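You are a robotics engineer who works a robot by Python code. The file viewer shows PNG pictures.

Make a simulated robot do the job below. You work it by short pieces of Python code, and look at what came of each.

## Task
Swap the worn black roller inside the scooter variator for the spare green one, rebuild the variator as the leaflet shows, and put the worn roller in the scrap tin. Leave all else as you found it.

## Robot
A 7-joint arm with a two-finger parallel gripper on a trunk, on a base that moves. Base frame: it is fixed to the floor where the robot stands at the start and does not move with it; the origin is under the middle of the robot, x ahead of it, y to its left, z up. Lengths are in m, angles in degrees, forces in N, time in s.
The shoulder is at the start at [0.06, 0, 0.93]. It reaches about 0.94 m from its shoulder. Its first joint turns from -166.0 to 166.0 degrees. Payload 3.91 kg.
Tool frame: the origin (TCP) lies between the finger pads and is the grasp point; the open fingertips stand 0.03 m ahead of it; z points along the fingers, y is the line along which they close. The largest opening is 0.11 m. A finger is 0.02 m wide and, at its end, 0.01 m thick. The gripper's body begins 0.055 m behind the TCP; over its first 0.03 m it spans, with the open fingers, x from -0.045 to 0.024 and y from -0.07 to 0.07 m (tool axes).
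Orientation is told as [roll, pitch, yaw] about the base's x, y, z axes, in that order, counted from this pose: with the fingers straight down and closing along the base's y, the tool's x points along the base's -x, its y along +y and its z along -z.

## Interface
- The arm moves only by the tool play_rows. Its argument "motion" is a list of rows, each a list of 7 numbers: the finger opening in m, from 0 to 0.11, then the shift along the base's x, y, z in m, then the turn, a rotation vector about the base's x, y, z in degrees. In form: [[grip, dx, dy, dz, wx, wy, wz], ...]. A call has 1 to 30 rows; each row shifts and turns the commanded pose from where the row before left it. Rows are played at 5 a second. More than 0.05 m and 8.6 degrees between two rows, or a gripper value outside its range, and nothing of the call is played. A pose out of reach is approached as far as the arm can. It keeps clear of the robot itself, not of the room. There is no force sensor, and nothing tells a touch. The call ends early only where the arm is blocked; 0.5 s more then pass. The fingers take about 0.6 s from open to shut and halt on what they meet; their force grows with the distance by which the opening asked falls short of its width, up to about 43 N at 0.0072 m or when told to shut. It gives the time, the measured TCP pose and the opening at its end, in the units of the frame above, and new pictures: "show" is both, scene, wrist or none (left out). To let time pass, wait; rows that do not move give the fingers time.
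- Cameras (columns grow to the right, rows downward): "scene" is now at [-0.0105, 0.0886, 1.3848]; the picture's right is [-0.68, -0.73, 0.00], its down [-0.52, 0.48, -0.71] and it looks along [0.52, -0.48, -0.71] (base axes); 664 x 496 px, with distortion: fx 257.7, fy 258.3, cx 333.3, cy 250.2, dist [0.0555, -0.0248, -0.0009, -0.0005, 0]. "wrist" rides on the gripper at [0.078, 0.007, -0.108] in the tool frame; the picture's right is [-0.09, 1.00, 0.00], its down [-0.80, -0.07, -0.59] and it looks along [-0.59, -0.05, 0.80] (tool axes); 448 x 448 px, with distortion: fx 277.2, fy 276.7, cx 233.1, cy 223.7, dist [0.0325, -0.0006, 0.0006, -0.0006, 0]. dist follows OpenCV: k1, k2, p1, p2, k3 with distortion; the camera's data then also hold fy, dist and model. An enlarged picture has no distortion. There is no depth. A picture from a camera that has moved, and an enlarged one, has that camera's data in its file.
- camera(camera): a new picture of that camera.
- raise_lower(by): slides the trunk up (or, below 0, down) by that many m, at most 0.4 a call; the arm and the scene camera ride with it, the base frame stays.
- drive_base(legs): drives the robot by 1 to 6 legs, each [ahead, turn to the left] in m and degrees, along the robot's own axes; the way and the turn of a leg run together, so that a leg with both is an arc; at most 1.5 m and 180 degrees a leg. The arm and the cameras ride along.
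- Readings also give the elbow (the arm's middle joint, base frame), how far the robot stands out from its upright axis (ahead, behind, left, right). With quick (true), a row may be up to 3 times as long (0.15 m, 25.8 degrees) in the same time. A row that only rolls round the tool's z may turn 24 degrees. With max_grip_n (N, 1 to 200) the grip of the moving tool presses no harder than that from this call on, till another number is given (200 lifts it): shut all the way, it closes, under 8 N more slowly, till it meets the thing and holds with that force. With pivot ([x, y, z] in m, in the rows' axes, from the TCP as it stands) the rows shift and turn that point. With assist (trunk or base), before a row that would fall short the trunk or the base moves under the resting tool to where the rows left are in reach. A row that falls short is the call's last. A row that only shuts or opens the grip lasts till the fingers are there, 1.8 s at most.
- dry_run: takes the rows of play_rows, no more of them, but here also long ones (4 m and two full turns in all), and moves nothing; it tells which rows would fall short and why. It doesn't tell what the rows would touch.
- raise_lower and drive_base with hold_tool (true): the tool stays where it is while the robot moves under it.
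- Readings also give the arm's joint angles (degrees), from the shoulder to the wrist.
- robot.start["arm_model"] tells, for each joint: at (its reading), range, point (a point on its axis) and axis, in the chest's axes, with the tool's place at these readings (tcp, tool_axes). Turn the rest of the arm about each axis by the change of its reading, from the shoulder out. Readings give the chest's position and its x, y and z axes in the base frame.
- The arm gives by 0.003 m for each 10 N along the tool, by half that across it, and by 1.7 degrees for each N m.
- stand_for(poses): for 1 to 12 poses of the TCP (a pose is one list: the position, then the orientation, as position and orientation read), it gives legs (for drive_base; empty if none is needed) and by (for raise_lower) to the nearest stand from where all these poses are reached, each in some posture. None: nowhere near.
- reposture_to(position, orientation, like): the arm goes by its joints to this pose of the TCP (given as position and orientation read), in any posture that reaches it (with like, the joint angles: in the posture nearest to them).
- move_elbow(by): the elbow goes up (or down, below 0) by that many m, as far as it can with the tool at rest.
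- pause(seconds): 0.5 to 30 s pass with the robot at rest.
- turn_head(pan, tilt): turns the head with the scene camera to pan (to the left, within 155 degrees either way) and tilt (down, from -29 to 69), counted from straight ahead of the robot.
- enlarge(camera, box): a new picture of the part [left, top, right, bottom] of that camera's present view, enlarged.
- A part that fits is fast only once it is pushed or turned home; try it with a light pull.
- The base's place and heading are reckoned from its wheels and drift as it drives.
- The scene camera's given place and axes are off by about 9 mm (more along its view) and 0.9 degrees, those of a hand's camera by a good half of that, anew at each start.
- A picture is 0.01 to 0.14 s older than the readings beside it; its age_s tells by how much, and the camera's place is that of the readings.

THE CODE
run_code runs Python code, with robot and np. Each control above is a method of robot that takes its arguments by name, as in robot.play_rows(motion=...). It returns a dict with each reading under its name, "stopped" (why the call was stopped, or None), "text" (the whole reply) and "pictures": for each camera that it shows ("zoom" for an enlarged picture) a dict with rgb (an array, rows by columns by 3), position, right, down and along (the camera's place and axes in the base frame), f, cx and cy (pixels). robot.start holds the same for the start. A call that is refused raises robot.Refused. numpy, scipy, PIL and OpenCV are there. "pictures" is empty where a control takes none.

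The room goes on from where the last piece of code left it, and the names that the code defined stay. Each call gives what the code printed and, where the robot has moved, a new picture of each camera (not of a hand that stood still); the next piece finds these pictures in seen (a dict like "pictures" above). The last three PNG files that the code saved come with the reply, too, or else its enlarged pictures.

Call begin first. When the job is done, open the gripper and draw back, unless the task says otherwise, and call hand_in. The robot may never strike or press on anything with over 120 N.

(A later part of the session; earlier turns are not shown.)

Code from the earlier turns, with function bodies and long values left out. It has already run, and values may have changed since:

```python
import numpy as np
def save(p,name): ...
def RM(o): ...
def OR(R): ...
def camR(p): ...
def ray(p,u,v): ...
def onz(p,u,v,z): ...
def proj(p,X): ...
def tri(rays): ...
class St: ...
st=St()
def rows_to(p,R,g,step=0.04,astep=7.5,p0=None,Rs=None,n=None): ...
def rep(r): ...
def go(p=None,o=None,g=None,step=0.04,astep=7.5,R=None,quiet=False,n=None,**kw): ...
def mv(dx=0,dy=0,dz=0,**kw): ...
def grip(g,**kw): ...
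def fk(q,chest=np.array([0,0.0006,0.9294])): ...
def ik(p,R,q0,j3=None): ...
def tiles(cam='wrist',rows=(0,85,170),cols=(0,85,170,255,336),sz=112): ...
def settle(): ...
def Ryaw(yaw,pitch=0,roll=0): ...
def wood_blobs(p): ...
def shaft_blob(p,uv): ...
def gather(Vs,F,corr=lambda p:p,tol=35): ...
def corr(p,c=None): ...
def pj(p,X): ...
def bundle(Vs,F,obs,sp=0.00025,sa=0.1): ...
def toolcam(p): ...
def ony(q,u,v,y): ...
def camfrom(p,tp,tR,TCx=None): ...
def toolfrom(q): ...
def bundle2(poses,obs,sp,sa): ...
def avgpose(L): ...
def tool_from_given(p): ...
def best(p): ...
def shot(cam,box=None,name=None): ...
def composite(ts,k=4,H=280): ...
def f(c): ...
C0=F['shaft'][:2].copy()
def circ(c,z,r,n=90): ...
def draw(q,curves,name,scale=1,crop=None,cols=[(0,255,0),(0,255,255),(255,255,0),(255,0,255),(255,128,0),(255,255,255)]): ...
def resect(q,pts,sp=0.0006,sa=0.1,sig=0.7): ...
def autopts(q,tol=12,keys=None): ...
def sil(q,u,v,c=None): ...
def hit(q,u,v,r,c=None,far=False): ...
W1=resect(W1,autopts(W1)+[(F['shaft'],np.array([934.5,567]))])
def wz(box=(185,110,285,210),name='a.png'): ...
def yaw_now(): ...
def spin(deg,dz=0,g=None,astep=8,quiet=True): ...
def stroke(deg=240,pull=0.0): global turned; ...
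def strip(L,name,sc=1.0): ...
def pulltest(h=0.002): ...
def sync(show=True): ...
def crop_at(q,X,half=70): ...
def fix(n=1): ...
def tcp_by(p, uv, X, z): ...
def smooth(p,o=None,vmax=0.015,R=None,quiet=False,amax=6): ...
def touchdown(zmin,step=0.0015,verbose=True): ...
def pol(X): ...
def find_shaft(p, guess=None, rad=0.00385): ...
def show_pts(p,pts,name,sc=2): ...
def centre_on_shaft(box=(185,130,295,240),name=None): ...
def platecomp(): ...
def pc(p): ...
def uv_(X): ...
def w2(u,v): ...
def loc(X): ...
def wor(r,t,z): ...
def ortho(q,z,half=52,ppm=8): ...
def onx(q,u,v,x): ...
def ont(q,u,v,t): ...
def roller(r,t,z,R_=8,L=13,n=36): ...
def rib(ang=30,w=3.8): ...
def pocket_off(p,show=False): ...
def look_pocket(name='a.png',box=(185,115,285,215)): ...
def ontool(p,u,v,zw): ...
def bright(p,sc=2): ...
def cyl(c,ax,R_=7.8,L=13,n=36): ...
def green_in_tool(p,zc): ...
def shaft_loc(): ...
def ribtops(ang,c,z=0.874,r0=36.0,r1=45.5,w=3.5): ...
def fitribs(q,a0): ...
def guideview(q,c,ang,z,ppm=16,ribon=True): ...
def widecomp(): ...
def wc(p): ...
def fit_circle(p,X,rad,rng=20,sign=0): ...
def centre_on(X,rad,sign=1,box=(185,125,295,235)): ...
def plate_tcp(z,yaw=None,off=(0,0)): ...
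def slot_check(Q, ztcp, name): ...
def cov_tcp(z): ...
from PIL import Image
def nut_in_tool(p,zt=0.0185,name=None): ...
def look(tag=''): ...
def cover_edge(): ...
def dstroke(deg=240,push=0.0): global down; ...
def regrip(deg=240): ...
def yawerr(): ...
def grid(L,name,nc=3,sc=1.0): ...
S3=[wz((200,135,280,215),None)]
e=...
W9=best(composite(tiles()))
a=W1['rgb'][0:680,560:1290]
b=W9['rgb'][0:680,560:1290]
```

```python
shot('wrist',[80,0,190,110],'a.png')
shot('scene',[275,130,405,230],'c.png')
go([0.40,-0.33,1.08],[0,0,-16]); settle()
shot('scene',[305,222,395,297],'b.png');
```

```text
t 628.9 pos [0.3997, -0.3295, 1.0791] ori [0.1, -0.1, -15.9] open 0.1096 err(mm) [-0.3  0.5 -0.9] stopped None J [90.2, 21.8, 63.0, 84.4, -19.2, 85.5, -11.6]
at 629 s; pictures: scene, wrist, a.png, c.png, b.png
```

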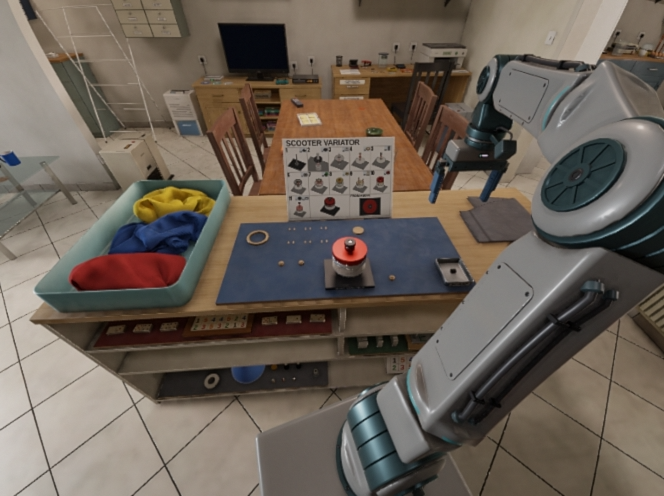

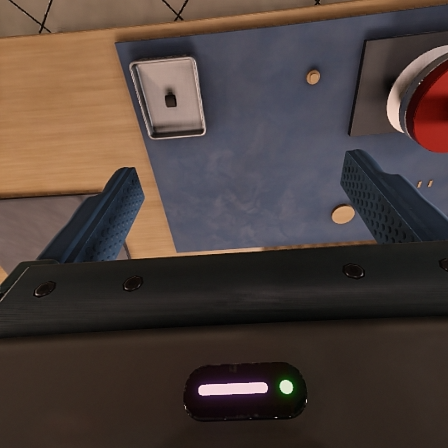

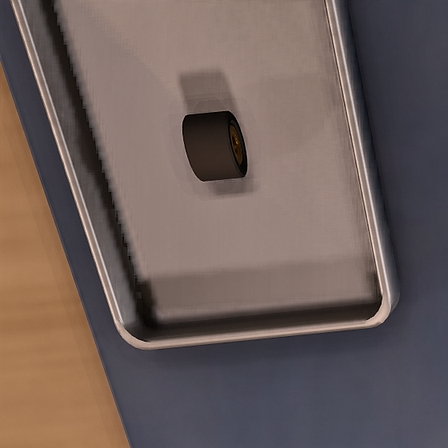

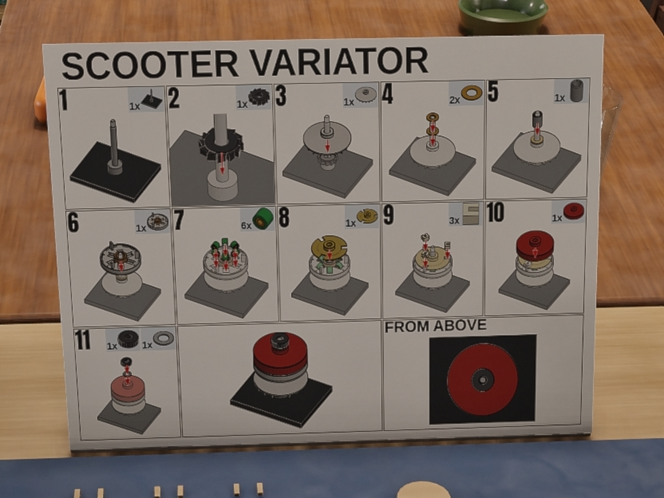

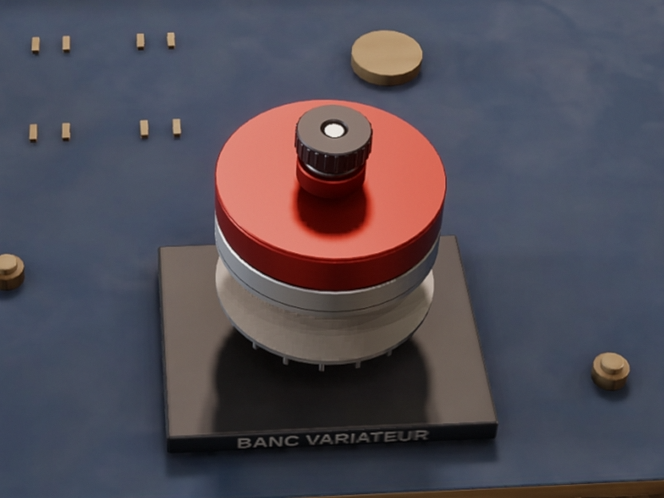

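Request:
hand_in()

```text
Handed in.
```

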